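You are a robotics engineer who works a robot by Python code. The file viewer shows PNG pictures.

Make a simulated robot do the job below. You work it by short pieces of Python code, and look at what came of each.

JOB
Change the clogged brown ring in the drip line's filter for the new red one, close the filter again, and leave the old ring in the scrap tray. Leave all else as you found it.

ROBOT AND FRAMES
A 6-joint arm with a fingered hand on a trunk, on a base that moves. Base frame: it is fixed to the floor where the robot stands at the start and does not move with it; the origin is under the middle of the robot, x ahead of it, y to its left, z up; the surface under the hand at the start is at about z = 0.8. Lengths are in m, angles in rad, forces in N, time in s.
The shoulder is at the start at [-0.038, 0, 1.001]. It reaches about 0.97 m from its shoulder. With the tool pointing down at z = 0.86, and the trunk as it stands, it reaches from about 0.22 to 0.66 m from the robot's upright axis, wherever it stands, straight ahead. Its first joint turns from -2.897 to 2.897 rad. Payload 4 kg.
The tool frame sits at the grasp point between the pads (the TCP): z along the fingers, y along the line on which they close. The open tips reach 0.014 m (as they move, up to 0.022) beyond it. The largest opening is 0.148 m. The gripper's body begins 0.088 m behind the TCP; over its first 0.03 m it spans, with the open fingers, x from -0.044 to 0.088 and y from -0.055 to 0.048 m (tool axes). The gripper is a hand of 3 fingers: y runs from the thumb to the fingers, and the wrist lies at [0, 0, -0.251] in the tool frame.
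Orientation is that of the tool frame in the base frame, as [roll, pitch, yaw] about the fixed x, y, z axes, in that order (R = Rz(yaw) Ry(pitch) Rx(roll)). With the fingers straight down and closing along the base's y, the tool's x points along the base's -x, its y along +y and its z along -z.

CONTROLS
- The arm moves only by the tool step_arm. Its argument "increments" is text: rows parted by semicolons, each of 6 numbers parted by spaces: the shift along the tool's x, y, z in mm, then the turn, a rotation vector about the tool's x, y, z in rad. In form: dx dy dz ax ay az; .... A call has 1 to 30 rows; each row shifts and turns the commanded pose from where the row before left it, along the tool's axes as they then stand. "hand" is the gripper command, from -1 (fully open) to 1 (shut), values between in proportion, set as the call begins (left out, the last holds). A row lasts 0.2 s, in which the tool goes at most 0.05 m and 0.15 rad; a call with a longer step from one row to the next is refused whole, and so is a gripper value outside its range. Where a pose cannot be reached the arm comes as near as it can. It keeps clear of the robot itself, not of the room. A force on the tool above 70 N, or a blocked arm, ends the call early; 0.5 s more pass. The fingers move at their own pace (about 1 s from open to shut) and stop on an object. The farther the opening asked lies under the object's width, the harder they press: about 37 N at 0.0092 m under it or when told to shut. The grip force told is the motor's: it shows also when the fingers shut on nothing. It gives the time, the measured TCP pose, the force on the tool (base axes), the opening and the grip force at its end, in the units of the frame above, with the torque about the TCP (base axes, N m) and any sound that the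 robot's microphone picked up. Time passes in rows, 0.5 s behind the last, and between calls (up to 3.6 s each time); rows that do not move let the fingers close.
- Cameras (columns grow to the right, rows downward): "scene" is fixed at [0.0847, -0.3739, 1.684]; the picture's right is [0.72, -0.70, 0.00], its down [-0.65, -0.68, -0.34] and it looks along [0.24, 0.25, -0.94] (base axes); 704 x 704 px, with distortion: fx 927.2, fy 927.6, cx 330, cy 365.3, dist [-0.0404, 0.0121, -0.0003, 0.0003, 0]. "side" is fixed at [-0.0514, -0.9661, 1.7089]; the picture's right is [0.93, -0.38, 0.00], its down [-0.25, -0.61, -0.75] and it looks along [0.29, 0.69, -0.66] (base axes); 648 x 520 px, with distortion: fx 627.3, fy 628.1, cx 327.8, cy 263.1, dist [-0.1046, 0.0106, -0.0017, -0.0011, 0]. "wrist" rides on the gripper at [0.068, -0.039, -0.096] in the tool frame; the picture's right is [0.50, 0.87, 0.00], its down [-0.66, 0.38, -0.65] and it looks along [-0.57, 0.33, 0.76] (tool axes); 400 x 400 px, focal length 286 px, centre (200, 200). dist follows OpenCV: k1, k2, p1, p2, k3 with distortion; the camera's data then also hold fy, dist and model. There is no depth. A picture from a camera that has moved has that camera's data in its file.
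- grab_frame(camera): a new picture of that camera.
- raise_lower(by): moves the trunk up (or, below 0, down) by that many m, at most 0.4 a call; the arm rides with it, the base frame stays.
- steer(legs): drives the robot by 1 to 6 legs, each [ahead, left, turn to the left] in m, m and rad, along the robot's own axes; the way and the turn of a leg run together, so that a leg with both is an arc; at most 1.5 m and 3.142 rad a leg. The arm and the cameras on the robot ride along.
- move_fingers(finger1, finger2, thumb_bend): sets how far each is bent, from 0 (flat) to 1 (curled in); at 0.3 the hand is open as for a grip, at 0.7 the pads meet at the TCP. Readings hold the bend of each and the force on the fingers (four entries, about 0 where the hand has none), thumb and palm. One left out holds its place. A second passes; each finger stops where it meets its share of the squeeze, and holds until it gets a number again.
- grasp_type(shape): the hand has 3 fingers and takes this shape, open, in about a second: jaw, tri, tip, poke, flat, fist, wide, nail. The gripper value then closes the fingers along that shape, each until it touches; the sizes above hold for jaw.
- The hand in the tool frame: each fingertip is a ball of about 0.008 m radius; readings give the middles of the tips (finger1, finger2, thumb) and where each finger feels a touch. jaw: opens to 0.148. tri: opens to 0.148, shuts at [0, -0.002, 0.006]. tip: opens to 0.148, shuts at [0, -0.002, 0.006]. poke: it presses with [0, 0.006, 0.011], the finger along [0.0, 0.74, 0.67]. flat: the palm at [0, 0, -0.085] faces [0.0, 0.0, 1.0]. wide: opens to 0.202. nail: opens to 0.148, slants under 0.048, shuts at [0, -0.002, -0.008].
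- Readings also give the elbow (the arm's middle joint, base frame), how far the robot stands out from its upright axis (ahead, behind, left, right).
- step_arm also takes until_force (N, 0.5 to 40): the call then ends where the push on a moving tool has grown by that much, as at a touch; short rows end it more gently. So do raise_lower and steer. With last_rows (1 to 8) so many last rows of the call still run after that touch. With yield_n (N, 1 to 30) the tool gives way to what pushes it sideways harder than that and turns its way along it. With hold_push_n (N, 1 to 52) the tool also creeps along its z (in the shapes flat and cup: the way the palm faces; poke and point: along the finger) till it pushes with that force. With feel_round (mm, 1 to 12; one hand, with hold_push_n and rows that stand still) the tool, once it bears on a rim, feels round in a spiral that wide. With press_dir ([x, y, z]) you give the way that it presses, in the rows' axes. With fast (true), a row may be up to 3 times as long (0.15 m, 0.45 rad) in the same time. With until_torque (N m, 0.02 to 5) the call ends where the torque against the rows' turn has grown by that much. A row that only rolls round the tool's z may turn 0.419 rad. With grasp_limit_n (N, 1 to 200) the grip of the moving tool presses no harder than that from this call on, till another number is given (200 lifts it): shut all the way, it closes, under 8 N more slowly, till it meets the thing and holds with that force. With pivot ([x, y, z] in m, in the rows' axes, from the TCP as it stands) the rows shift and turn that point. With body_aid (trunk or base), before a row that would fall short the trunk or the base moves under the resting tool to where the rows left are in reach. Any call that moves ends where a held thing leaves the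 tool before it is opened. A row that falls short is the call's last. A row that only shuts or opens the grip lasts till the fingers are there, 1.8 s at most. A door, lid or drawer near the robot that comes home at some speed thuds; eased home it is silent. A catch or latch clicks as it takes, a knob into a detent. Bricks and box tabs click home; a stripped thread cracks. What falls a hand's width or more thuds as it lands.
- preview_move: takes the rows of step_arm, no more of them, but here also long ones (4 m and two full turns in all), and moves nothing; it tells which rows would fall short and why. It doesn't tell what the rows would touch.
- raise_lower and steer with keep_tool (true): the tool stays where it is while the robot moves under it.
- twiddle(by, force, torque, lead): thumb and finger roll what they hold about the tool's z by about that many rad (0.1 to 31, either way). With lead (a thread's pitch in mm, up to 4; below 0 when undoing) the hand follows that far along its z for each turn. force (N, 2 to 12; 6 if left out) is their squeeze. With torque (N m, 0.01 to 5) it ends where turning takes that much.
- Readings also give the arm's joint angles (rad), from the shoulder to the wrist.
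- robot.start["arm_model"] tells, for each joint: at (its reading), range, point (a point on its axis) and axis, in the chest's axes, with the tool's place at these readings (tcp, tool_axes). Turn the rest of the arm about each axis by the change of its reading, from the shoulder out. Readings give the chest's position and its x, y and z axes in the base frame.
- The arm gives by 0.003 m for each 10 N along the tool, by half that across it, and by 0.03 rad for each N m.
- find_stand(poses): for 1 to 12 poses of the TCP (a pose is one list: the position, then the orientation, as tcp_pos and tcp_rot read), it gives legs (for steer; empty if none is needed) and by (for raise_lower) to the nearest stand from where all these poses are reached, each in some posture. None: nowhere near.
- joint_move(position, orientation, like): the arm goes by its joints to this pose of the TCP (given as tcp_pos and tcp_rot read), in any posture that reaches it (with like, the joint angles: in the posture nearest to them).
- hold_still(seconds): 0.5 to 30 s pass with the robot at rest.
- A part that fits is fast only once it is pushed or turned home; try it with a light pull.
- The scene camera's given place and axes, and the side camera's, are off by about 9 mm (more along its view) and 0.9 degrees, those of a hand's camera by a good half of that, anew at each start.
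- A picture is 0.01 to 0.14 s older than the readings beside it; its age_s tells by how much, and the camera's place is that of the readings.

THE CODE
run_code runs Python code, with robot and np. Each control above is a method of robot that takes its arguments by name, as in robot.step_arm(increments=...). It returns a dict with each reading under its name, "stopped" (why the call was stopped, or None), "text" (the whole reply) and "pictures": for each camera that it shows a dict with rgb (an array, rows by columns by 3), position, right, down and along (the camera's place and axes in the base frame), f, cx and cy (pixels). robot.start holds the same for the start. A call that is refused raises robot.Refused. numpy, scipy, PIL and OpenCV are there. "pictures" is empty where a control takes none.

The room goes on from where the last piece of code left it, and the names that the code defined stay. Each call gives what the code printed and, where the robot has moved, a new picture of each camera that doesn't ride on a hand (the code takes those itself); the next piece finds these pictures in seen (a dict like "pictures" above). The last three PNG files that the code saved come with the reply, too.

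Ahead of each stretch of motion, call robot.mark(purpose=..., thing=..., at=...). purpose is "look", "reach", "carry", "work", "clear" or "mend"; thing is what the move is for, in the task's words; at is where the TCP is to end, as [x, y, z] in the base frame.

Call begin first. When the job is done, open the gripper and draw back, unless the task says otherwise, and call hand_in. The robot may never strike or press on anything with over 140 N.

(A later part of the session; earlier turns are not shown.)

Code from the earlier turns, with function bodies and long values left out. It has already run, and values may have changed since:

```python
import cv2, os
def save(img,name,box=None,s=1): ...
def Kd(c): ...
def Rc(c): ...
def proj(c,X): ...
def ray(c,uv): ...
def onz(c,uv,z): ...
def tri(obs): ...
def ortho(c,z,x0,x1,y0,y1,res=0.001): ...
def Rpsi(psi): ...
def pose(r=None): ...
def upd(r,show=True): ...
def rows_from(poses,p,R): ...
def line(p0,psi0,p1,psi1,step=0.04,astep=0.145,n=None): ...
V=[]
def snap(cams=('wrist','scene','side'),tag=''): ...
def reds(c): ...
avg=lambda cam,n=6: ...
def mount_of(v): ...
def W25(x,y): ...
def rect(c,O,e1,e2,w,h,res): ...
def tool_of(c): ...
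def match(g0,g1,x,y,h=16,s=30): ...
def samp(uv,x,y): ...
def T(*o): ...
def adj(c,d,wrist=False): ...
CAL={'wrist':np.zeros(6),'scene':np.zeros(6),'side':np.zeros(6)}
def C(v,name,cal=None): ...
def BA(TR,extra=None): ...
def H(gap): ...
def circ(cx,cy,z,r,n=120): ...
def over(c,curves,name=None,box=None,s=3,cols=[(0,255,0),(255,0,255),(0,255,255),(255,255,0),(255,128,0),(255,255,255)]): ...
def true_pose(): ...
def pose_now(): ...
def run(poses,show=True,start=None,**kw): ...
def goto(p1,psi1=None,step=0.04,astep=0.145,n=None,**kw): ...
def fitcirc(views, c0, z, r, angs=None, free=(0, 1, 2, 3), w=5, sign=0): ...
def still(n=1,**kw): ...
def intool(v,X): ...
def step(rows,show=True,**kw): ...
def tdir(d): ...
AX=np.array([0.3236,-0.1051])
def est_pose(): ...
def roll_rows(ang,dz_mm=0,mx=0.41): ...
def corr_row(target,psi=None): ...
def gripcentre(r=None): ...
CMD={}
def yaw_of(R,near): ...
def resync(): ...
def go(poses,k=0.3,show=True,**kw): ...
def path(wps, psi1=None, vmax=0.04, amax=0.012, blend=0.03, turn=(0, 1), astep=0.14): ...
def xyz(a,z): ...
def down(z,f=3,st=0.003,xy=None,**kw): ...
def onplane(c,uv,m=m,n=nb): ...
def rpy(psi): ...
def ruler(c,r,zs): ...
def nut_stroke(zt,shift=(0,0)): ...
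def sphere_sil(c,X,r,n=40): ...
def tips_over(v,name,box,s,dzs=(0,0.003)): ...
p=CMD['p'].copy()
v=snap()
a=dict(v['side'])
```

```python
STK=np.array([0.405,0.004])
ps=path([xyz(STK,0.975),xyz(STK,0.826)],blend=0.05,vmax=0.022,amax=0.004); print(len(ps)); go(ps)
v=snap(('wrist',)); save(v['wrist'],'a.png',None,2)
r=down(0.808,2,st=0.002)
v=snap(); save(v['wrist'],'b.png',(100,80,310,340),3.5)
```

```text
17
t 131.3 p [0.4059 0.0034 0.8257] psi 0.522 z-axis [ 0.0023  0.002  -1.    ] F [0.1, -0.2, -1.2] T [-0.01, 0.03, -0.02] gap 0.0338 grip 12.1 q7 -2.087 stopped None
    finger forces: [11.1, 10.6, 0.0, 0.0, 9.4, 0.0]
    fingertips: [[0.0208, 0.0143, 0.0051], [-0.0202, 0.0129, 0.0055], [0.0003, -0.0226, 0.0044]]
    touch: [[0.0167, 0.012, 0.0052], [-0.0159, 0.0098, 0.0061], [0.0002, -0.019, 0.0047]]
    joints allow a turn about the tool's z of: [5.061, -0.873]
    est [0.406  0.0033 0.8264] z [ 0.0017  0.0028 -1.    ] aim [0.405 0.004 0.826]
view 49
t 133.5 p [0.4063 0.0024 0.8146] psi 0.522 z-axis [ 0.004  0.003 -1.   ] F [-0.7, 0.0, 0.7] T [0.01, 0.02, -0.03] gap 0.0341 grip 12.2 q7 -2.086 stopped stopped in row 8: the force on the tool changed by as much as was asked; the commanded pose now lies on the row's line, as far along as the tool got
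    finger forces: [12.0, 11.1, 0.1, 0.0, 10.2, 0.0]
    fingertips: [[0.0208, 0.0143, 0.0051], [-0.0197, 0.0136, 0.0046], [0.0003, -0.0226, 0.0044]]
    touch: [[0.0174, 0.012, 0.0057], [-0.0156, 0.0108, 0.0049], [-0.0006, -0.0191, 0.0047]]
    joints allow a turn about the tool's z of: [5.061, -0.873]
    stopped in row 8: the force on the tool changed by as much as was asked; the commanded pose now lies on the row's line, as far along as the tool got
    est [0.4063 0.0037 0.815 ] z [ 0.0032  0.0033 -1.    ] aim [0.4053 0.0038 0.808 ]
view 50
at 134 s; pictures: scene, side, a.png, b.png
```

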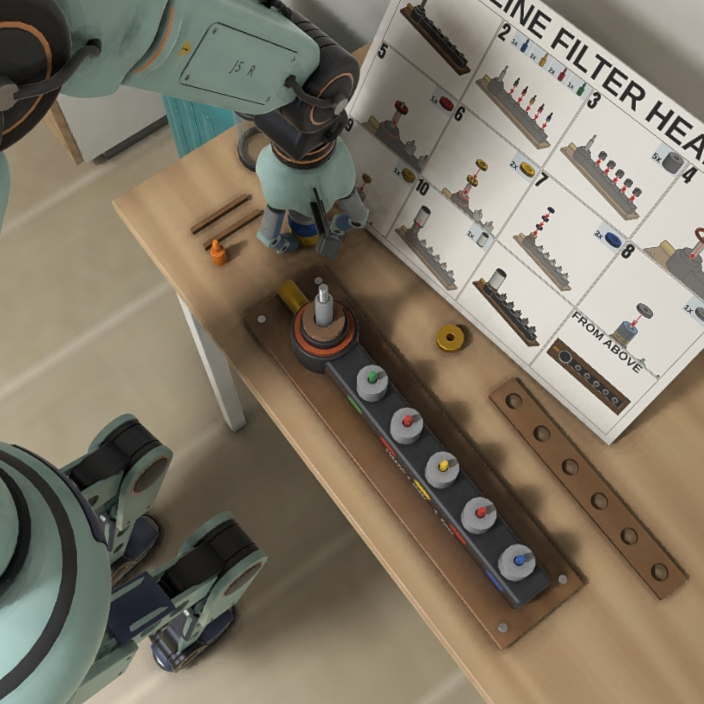

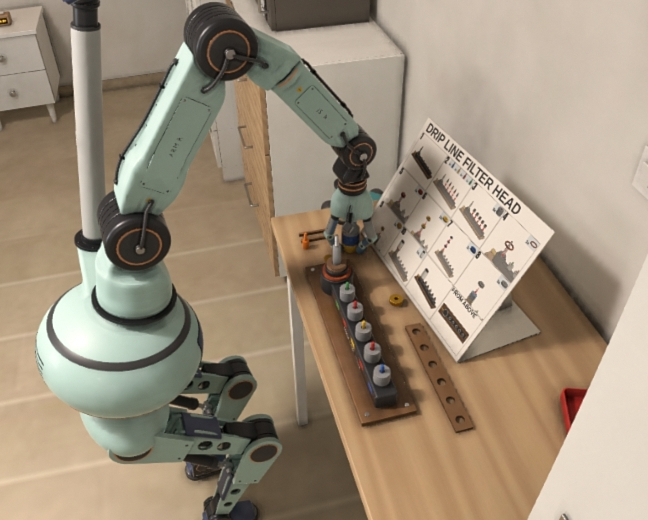

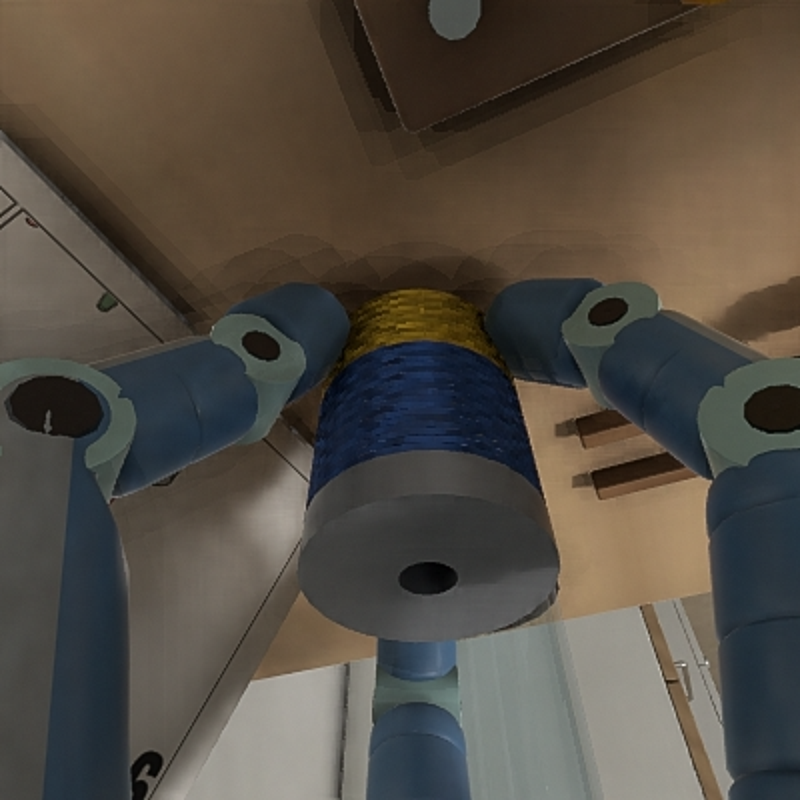

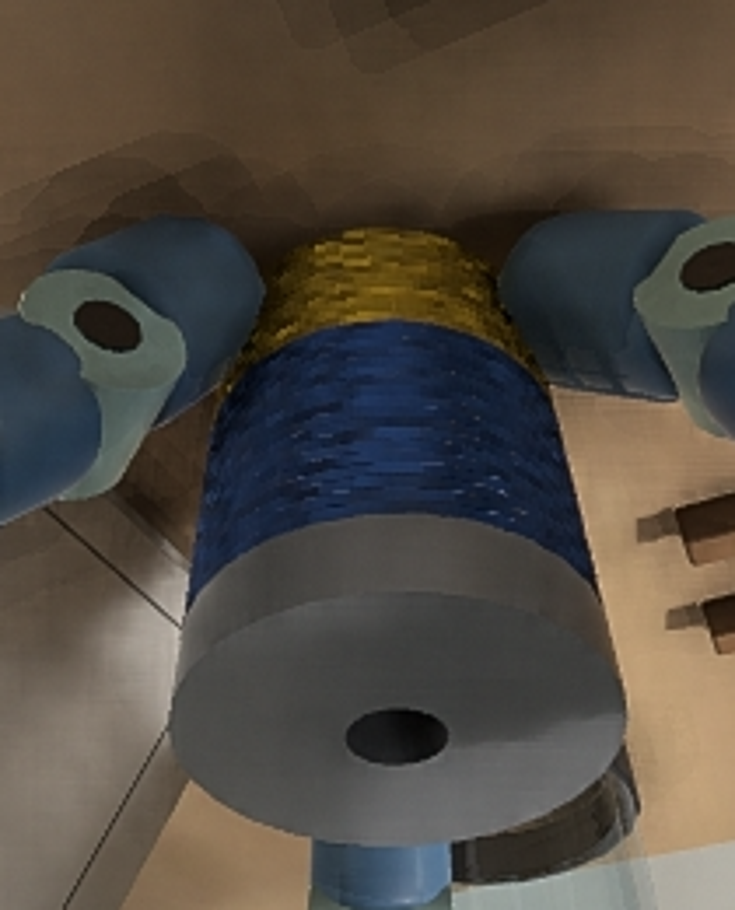

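```python
robot.mark(purpose='clear',thing='washer with the blue and yellow rings',at=xyz(STK,0.89))
step([[0]*6]*2,hand=H(0.054))
v=snap(('wrist',)); save(v['wrist'],'a.png',(100,80,310,340),3.5); iSTK2=len(V)-1
```

```text
t 135.0 p [0.4062 0.0024 0.815 ] psi 0.522 z-axis [ 0.004  0.003 -1.   ] F [-0.8, 0.2, 2.2] T [0.02, 0.1, -0.02] gap 0.0577 grip 0.1 q7 -2.086 stopped None
    mean force: [-0.11, 0.09, 0.82]
    finger forces: [2.4, 0.1, 0.1, 0.0, 0.1, 0.1]
    fingertips: [[0.034, 0.0204, 0.0056], [-0.0302, 0.0175, 0.0062], [0.0, -0.0345, 0.0058]]
    touch: [[0.0349, 0.0188, 0.0157], -, -]
    joints allow a turn about the tool's z of: [5.061, -0.873]
    cam-pose [0.4062 0.005  0.8156] z [ 0.0018  0.0036 -1.    ]
view 51
at 135 s; pictures: scene, side, a.png
```

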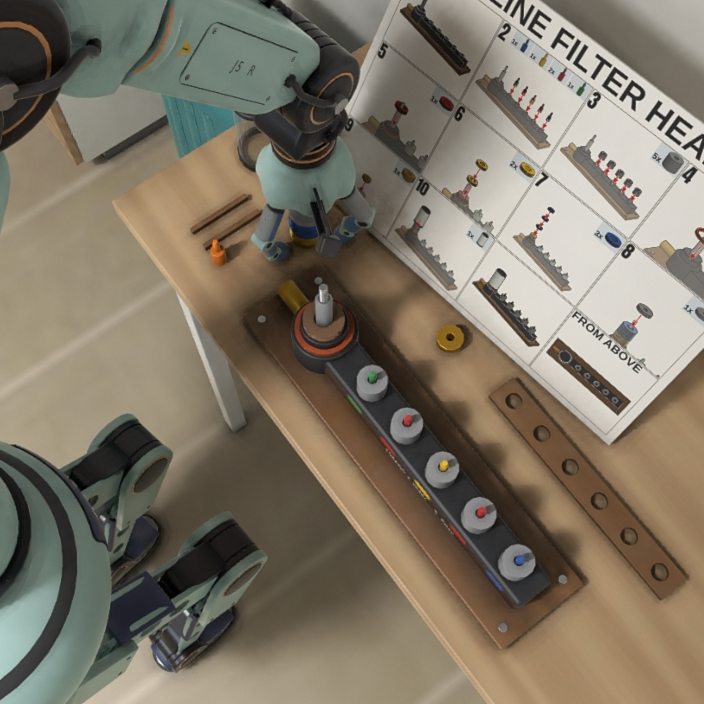

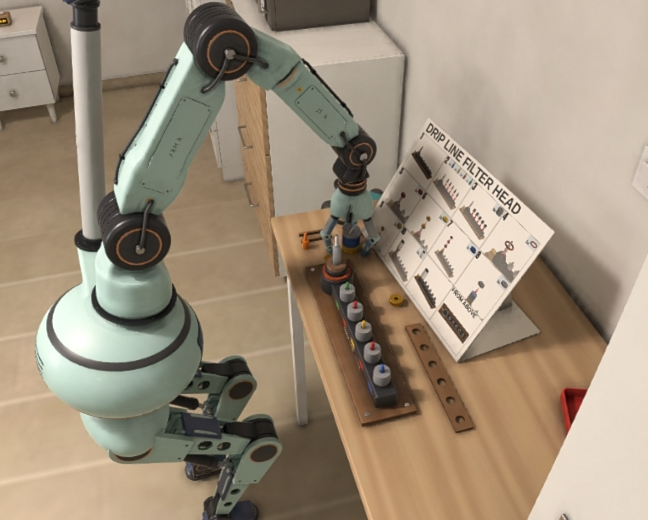

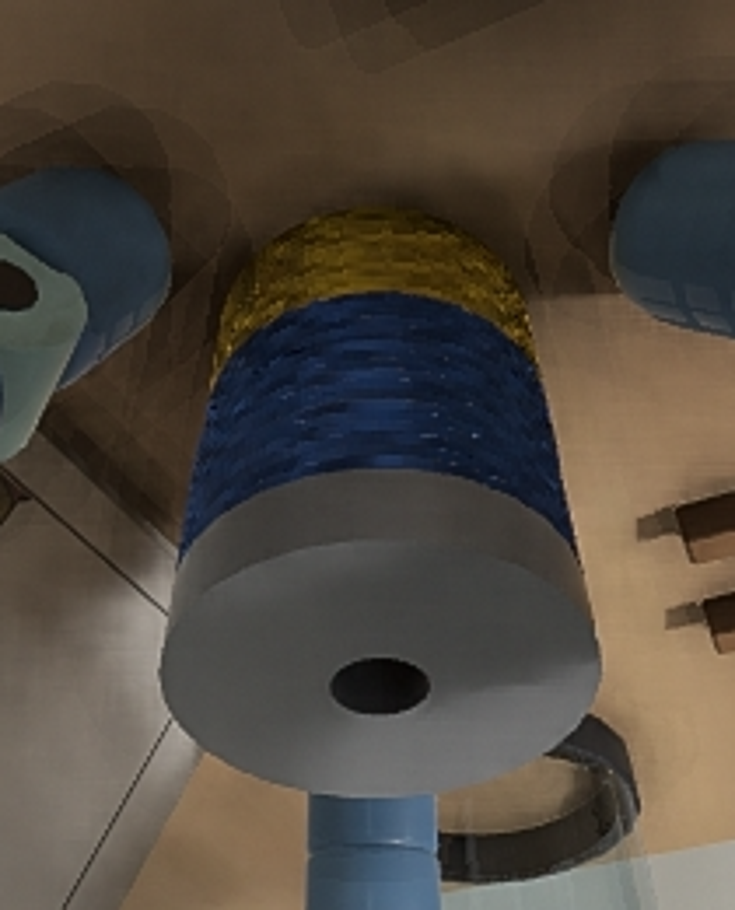

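```python
CAL['wrist']=CAL['wrist']+np.array([0,0,0.0025,0,0,0]); CAL['scene']=CAL['scene']-np.array([0,0,0.0015,0,0,0]); CAL['side']=CAL['side']-np.array([0,0,0.0015,0,0,0])
go(path([xyz(STK+[0.001,0],0.89)],vmax=0.03,amax=0.01),show=False)
v=snap(('wrist',)); iSTK3=len(V)-1; save(v['wrist'],'a.png',(100,40,310,260),4)
robot.mark(purpose='reach',thing='clogged brown ring',at=xyz(AX,0.881))
go(path([xyz(STK,0.985),xyz(AX,0.985),xyz(AX,0.975)],blend=[0.05,0.01]),show=False)
r=upd(robot.grasp_type(shape='nail'))
go(path([xyz(AX,0.92)],vmax=0.015,amax=0.006),hand=H(0.048))
v=snap(); save(v['wrist'],'b.png',(60,40,350,330),3)
a=dict(v['side']); a['rgb']=avg('side',10); over(a,[],'c.png',box=(295,205,375,300),s=10)
```

```text
view 52
t 139.4 p [ 0.3233 -0.1044  0.9759] psi 0.523 z-axis [-0.0027 -0.0034 -1.    ] F [-0.7, -0.3, 0.4] T [-0.01, 0.03, -0.02] gap 0.1396 grip 0.1 q7 -2.443 stopped None
    finger forces: [0.0, 0.0, 0.0, 0.0, 0.0, 0.1]
    fingertips: [[0.0699, 0.0404, 0.0053], [-0.0698, 0.0403, 0.006], [0.0004, -0.082, 0.0064]]
t 141.1 p [ 0.3244 -0.105   0.9192] psi 0.523 z-axis [-0.0027 -0.0034 -1.    ] F [0.0, -0.4, -0.2] T [0.02, -0.01, -0.01] gap 0.057 grip 1.7 q7 -2.445 stopped None
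    finger forces: [0.0, 0.0, 0.1, 0.0, 0.0, 0.0]
    fingertips: [[0.0275, 0.0161, -0.0071], [-0.0283, 0.0166, -0.0057], [-0.0006, -0.0399, 0.0011]]
    joints allow a turn about the tool's z of: [5.411, -0.524]
    est [ 0.3238 -0.1043  0.9196] z [-0.0028 -0.0035 -1.    ] aim [ 0.3236 -0.1051  0.92  ]
view 53
at 141 s; pictures: scene, side, a.png, b.png, c.png
```

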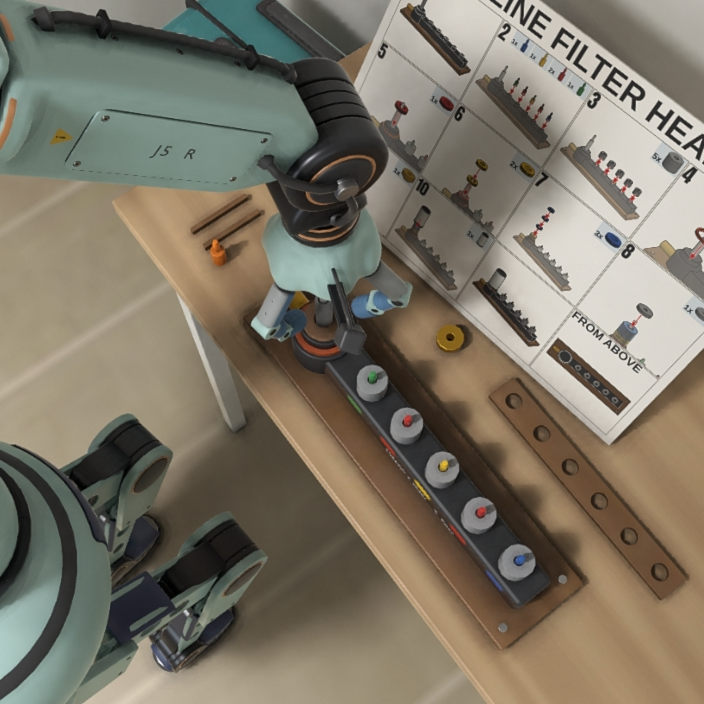

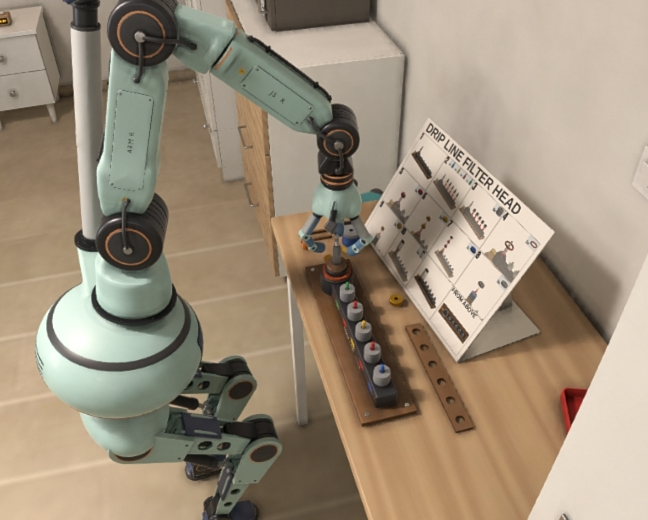

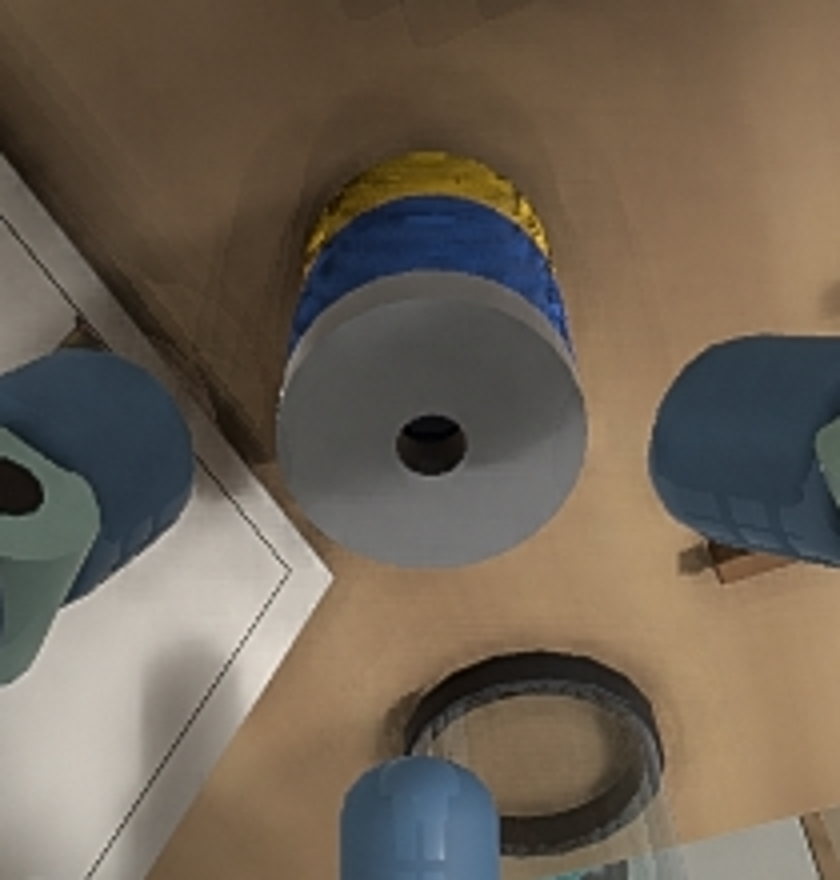

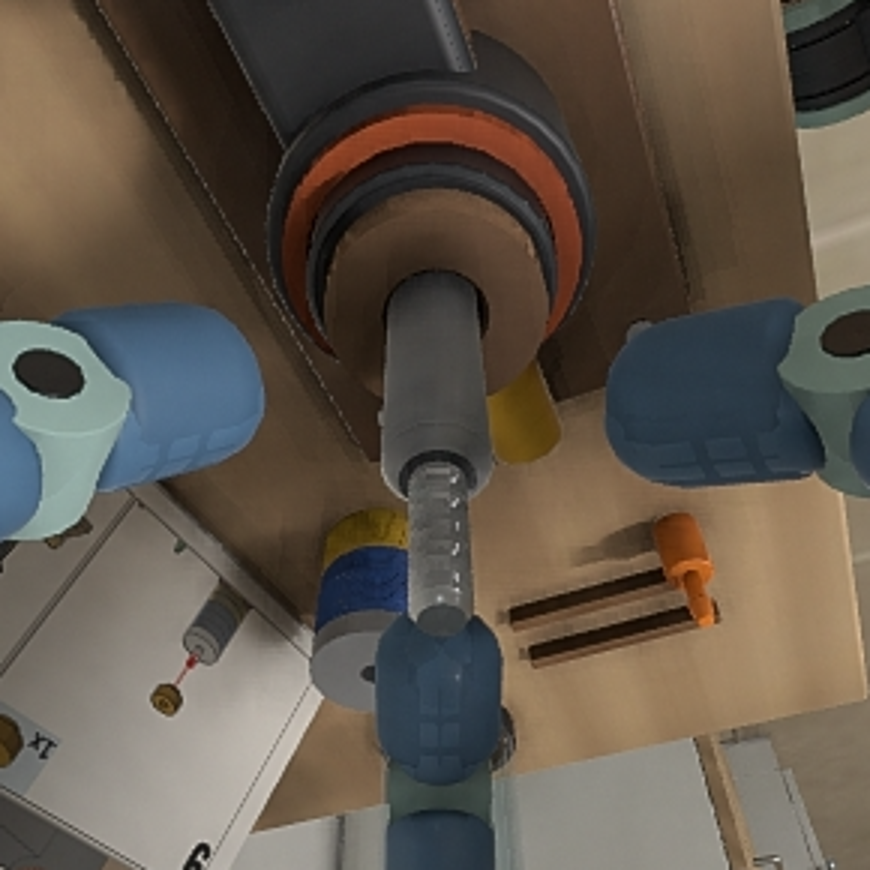

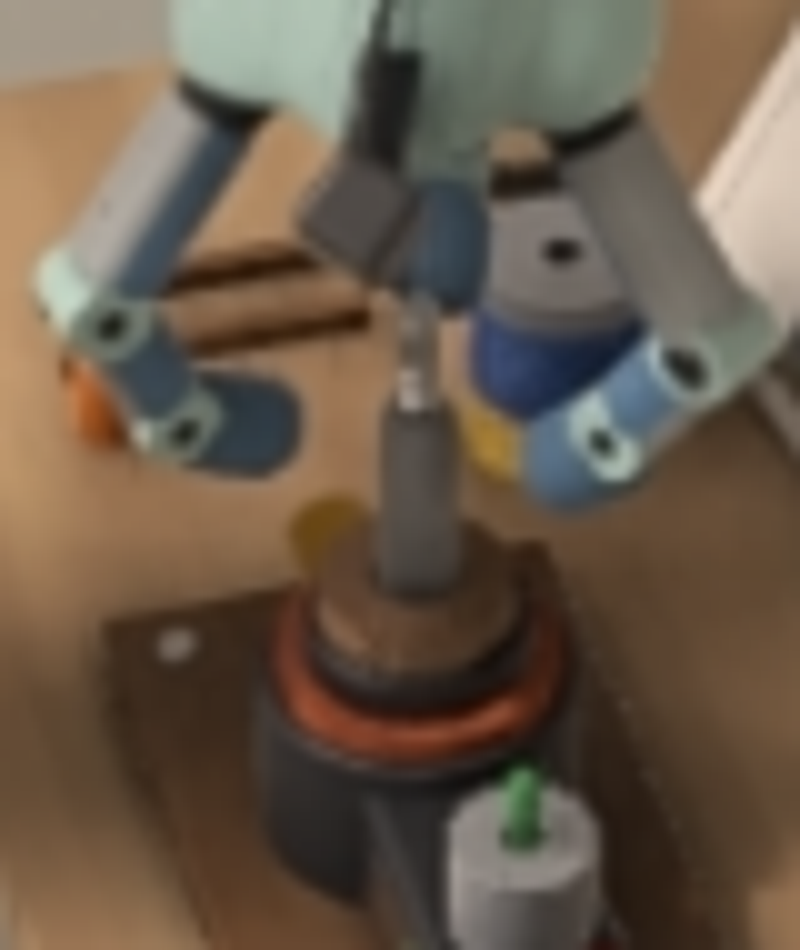

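```python
go(path([xyz(AX,0.874)],vmax=0.015,amax=0.006))
v=snap(); save(v['wrist'],'b.png',(60,60,350,330),3)
a=dict(v['side']); a['rgb']=avg('side',10); over(a,[],'c.png',box=(295,215,375,305),s=10)
c=C(V[53],'wrist')
print('brown top',fitcirc([c],AX,0.876,0.02,free=(2,),angs=np.r_[np.linspace(0.5,1.5,12),np.linspace(-1.5,-0.5,12)],w=3))
over(c,[circ(*AX,0.876,0.02,60),circ(*AX,0.867,0.02,60),circ(*AX,0.867,0.0235,60),circ(*AX,0.855,0.029,60),circ(*AX,0.9485,0.003,20),circ(*AX,0.917,0.008,30)],'a.png',box=(140,50,270,270),s=5)
```

```text
t 142.7 p [ 0.3234 -0.1065  0.8738] psi 0.523 z-axis [-0.0027 -0.0034 -1.    ] F [-0.1, -0.1, 0.7] T [0.03, -0.02, 0.0] gap 0.0491 grip 0.0 q7 -2.457 stopped None
    finger forces: [0.0, 0.1, 0.1, 0.1, 0.0, 0.0]
    fingertips: [[0.0281, 0.0157, -0.0089], [-0.0265, 0.016, -0.0085], [-0.0003, -0.0314, -0.0068]]
    joints allow a turn about the tool's z of: [5.411, -0.524]
    est [ 0.3228 -0.1058  0.874 ] z [-0.0032 -0.0027 -1.    ] aim [ 0.3236 -0.1051  0.874 ]
view 54
brown top (array([ 0.3236, -0.1051,  0.8766,  0.02  ]), np.float64(0.47), 9)
at 143 s; pictures: scene, side, b.png, c.png, a.png
```

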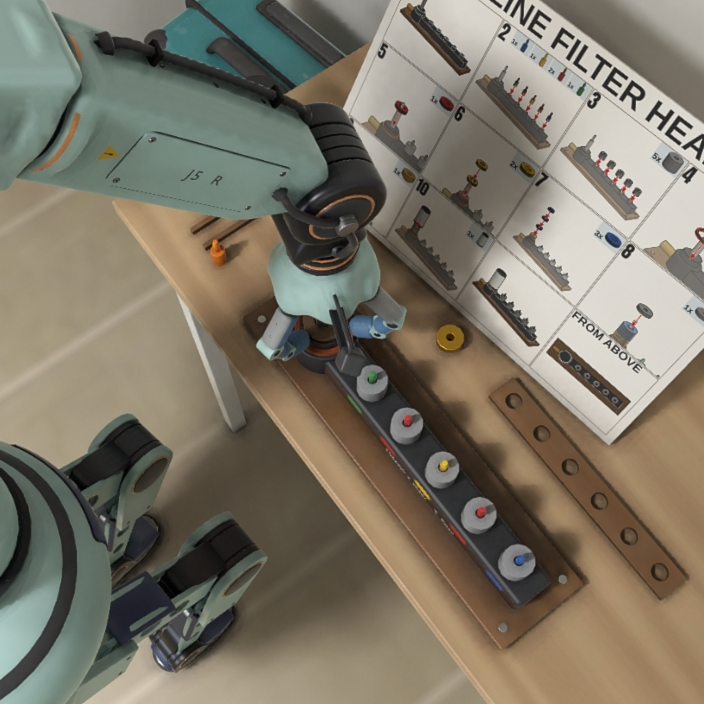

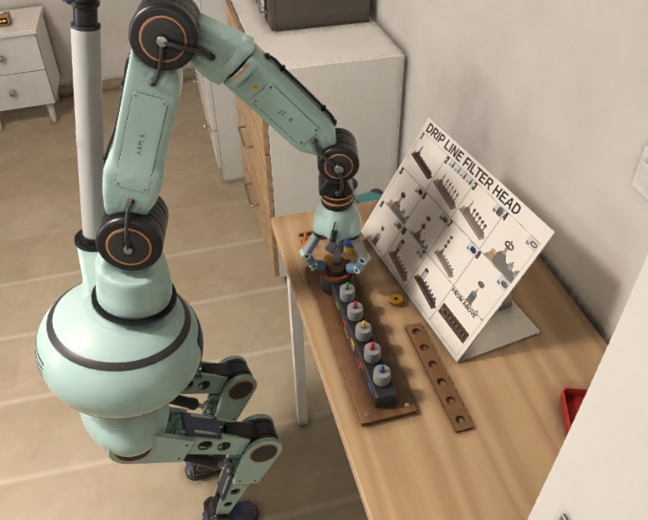

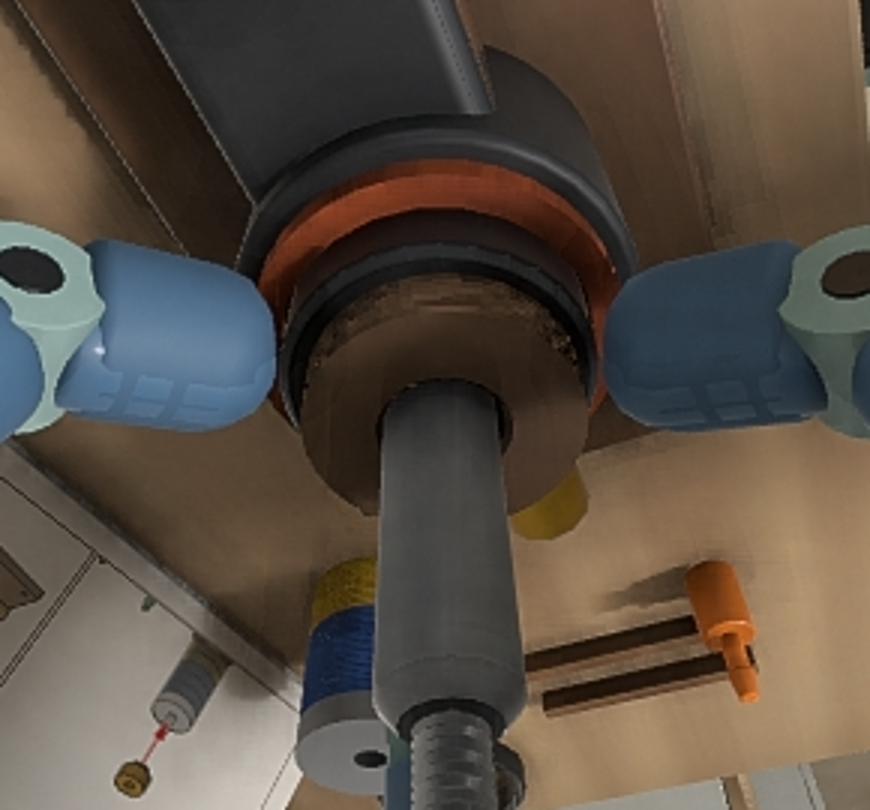

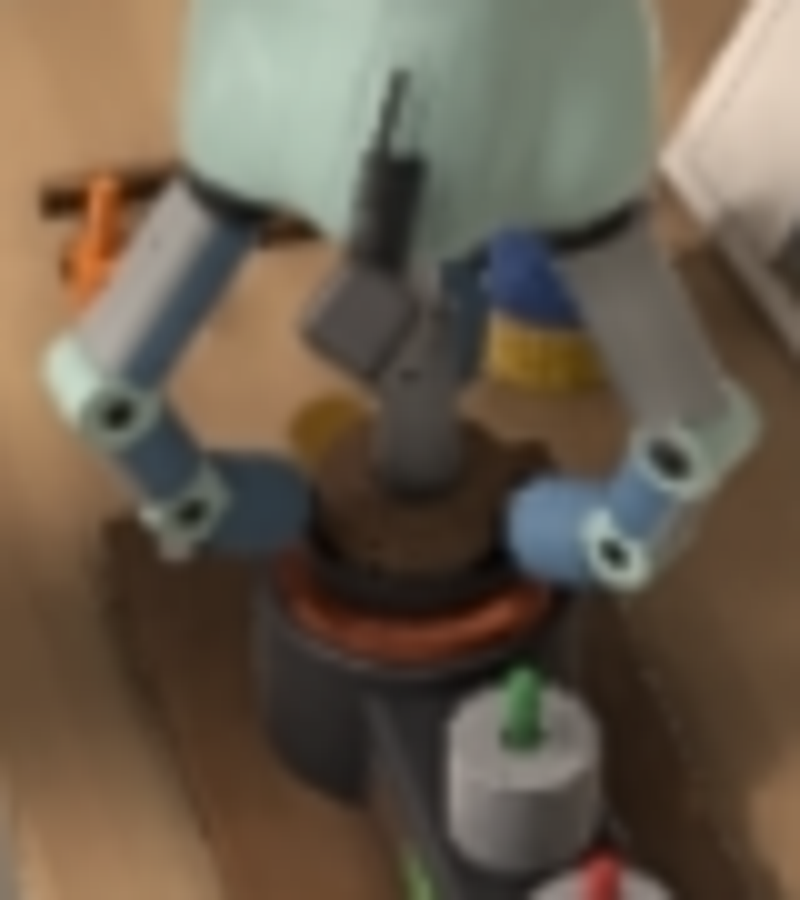

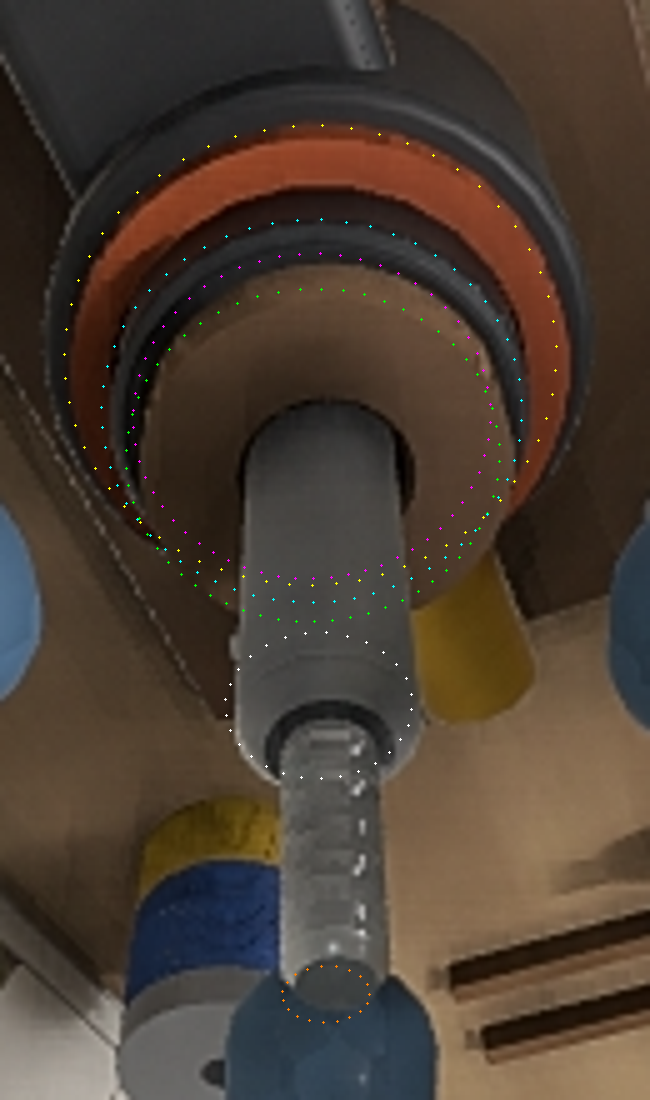

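```python
r=down(0.8665,2.5,st=0.0025,xy=AX+[0.0003,0.0003])
robot.mark(purpose='carry',thing='clogged brown ring',at=[0.61,-0.58,0.83])
still(1,hand=1,grasp_limit_n=7); print(gripcentre())
v=snap(('wrist',)); save(v['wrist'],'a.png',(100,80,320,290),4)
p=CMD['p'].copy()
go([(p+[0,0,0.004*k],CMD['R']) for k in range(1,5)],until_force=5)
v=snap(); save(v['wrist'],'b.png',(100,80,320,290),4)
a=dict(v['side']); a['rgb']=avg('side',10); over(a,[],'c.png',box=(295,215,375,305),s=10)
```

```text
t 143.7 p [ 0.3236 -0.1048  0.8666] psi 0.522 z-axis [ 0.0013  0.0037 -1.    ] F [0.1, 0.4, -0.5] T [0.0, 0.0, -0.02] gap 0.0491 grip 0.0 q7 -2.468 stopped None
    finger forces: [0.0, 0.0, 0.1, 0.1, 0.0, 0.1]
    fingertips: [[0.0281, 0.0157, -0.0089], [-0.0265, 0.016, -0.0085], [-0.0003, -0.0314, -0.0068]]
    joints allow a turn about the tool's z of: [5.411, -0.524]
    est [ 0.3231 -0.1042  0.8671] z [ 0.0018  0.0039 -1.    ] aim [ 0.3239 -0.1048  0.8665]
t 144.8 p [ 0.3236 -0.1049  0.867 ] psi 0.522 z-axis [ 0.0018  0.0029 -1.    ] F [1.1, -0.1, 0.8] T [0.0, -0.01, -0.01] gap 0.0357 grip 5.3 q7 -2.468 stopped None
    mean force: [0.2, -0.17, 0.98]
    finger forces: [6.4, 6.5, 0.0, 0.0, 6.3, 0.0]
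    fingertips: [[0.023, 0.0135, -0.0058], [-0.0221, 0.0129, -0.0072], [0.0001, -0.0274, -0.0068]]
    touch: [[0.0178, 0.0125, -0.0006], [-0.0172, 0.0115, -0.0019], [0.0002, -0.0219, -0.0004]]
    joints allow a turn about the tool's z of: [5.411, -0.524]
    true [ 0.3226 -0.1037  0.868 ] z [ 0.0032  0.0037 -1.    ]
(array([ 0.0006, -0.0008]), np.float64(0.026552199999999998))
view 55
t 146.1 p [ 0.3244 -0.1062  0.8824] psi 0.522 z-axis [ 0.0018  0.0029 -1.    ] F [-0.7, 0.6, -0.1] T [0.0, 0.02, -0.01] gap 0.0356 grip 6.8 q7 -2.464 stopped None
    finger forces: [5.5, 5.1, 0.0, 0.0, 5.0, 0.1]
    fingertips: [[0.0222, 0.0133, -0.0092], [-0.0216, 0.0123, -0.0086], [0.0003, -0.0261, -0.0079]]
    touch: [[0.0176, 0.0102, -0.0092], [-0.0157, 0.0087, -0.0091], [0.0006, -0.0206, -0.008]]
    joints allow a turn about the tool's z of: [5.411, -0.524]
    est [ 0.3243 -0.1051  0.882 ] z [ 0.0023  0.0024 -1.    ] aim [ 0.3237 -0.1046  0.8827]
view 56
at 146 s; pictures: scene, side, a.png, b.png, c.png
```

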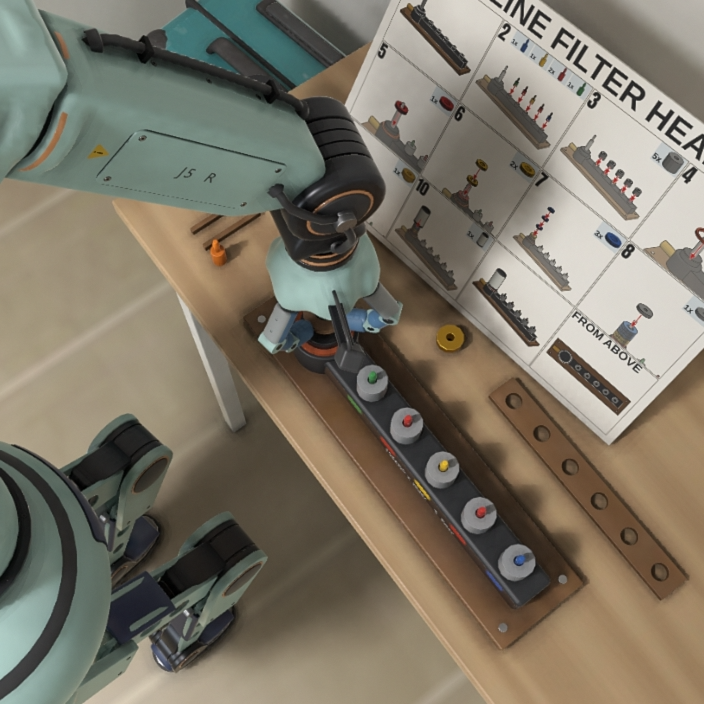

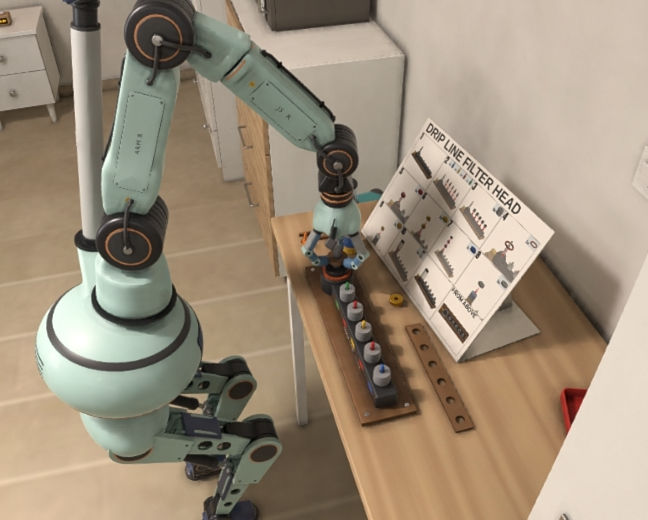

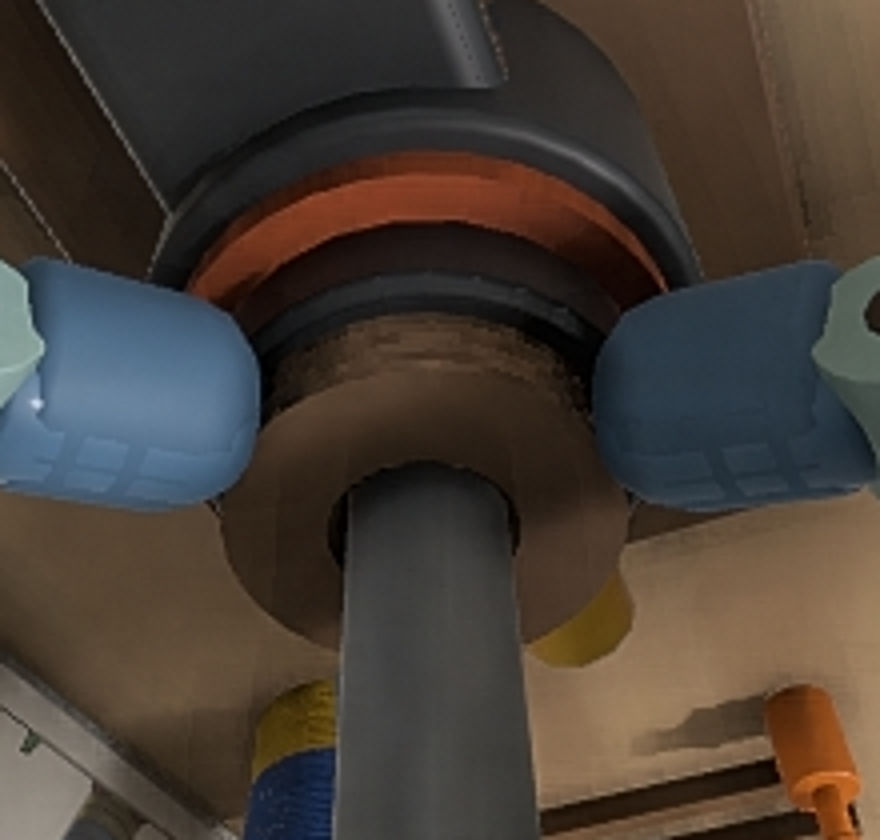

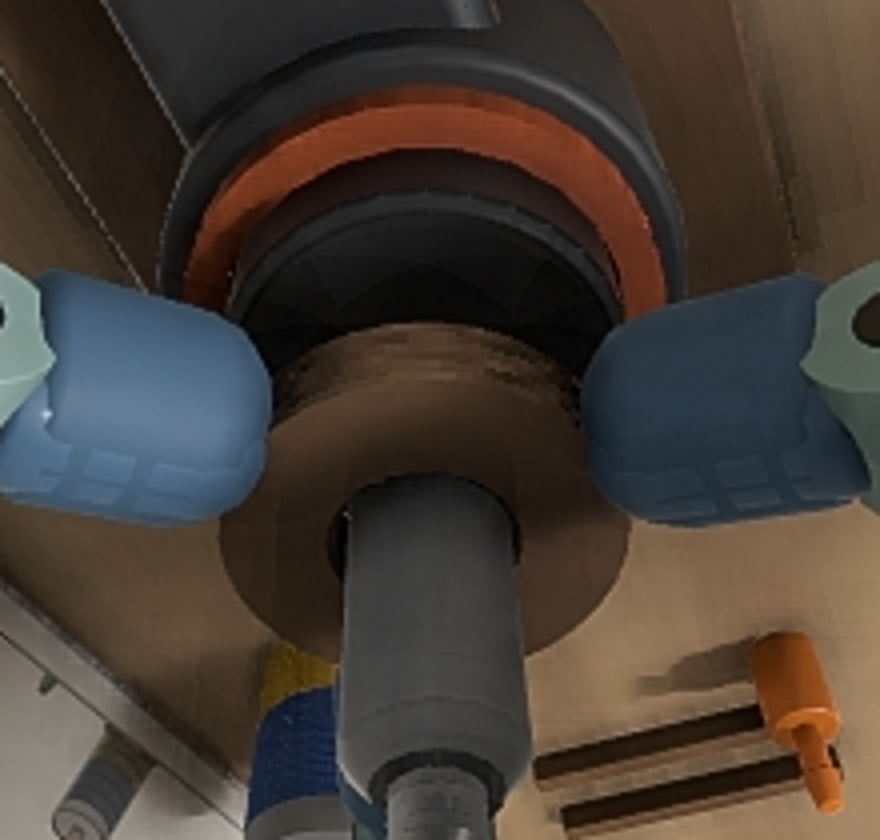

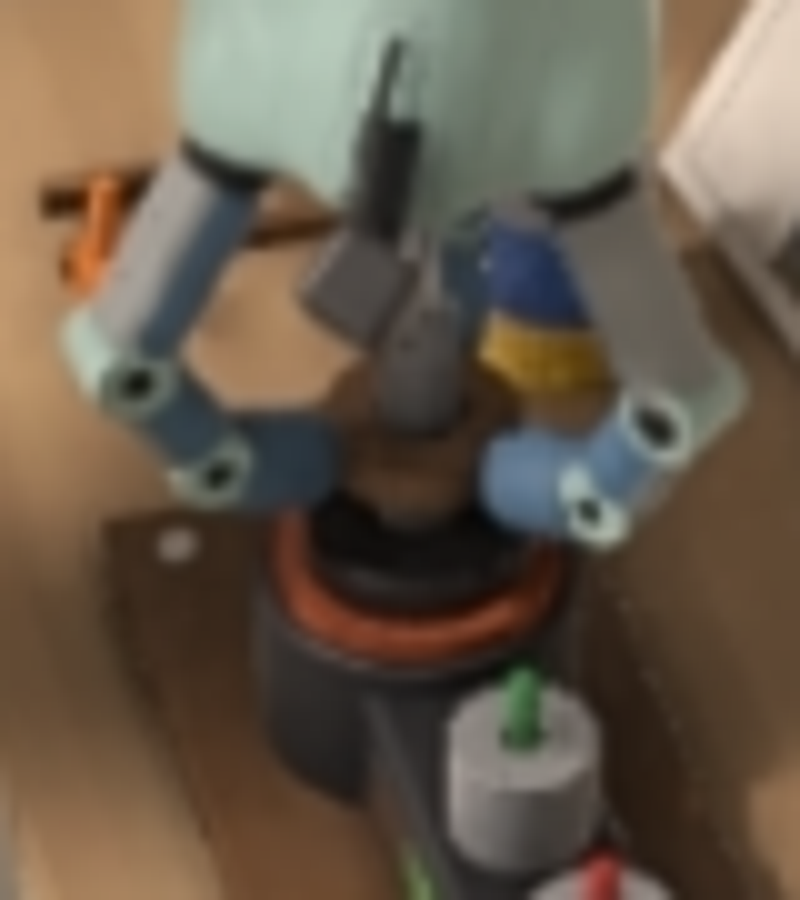

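```python
p=CMD['p'].copy(); p[:2]=AX
go(path([xyz(AX,0.975)],vmax=0.012,amax=0.006))
v=snap(); iBR=len(V)-1
def grid(img,name,box,s,st=20):
    im=over({'rgb':img},[],box=box,s=s)
    for x in range((box[0]//st+1)*st,box[2],st):
        u=int((x+.5-box[0])*s); cv2.line(im,(u,0),(u,8),(0,0,0),1); cv2.putText(im,str(x),(u-10,20),0,0.4,(0,0,0),1)
    for y in range((box[1]//st+1)*st,box[3],st):
        u=int((y+.5-box[1])*s); cv2.line(im,(0,u),(8,u),(0,0,0),1); cv2.putText(im,str(y),(10,u+4),0,0.4,(0,0,0),1)
    save(im,name)
grid(v['side']['rgb'],'a.png',(20,220,340,520),3.5); grid(v['scene']['rgb'],'b.png',(0,380,320,704),3.5); save(v['wrist'],'c.png',(100,20,320,290),3.5)
```

```text
t 148.4 p [ 0.3234 -0.1031  0.975 ] psi 0.522 z-axis [ 0.0018  0.0029 -1.    ] F [1.0, -0.3, -1.0] T [-0.01, 0.0, 0.0] gap 0.0357 grip 7.0 q7 -2.45 stopped None
    finger forces: [5.6, 5.2, 0.0, 0.0, 5.1, 0.1]
    fingertips: [[0.0222, 0.0133, -0.0092], [-0.0216, 0.0123, -0.0086], [0.0003, -0.0261, -0.0079]]
    touch: [[0.0172, 0.0102, -0.0084], [-0.0162, 0.0087, -0.0087], [-0.0003, -0.0197, -0.0082]]
    joints allow a turn about the tool's z of: [5.411, -0.524]
    est [ 0.3239 -0.1033  0.9752] z [ 0.0027  0.0024 -1.    ] aim [ 0.3236 -0.1051  0.975 ]
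view 57
at 148 s; pictures: scene, side, a.png, b.png, c.png
```

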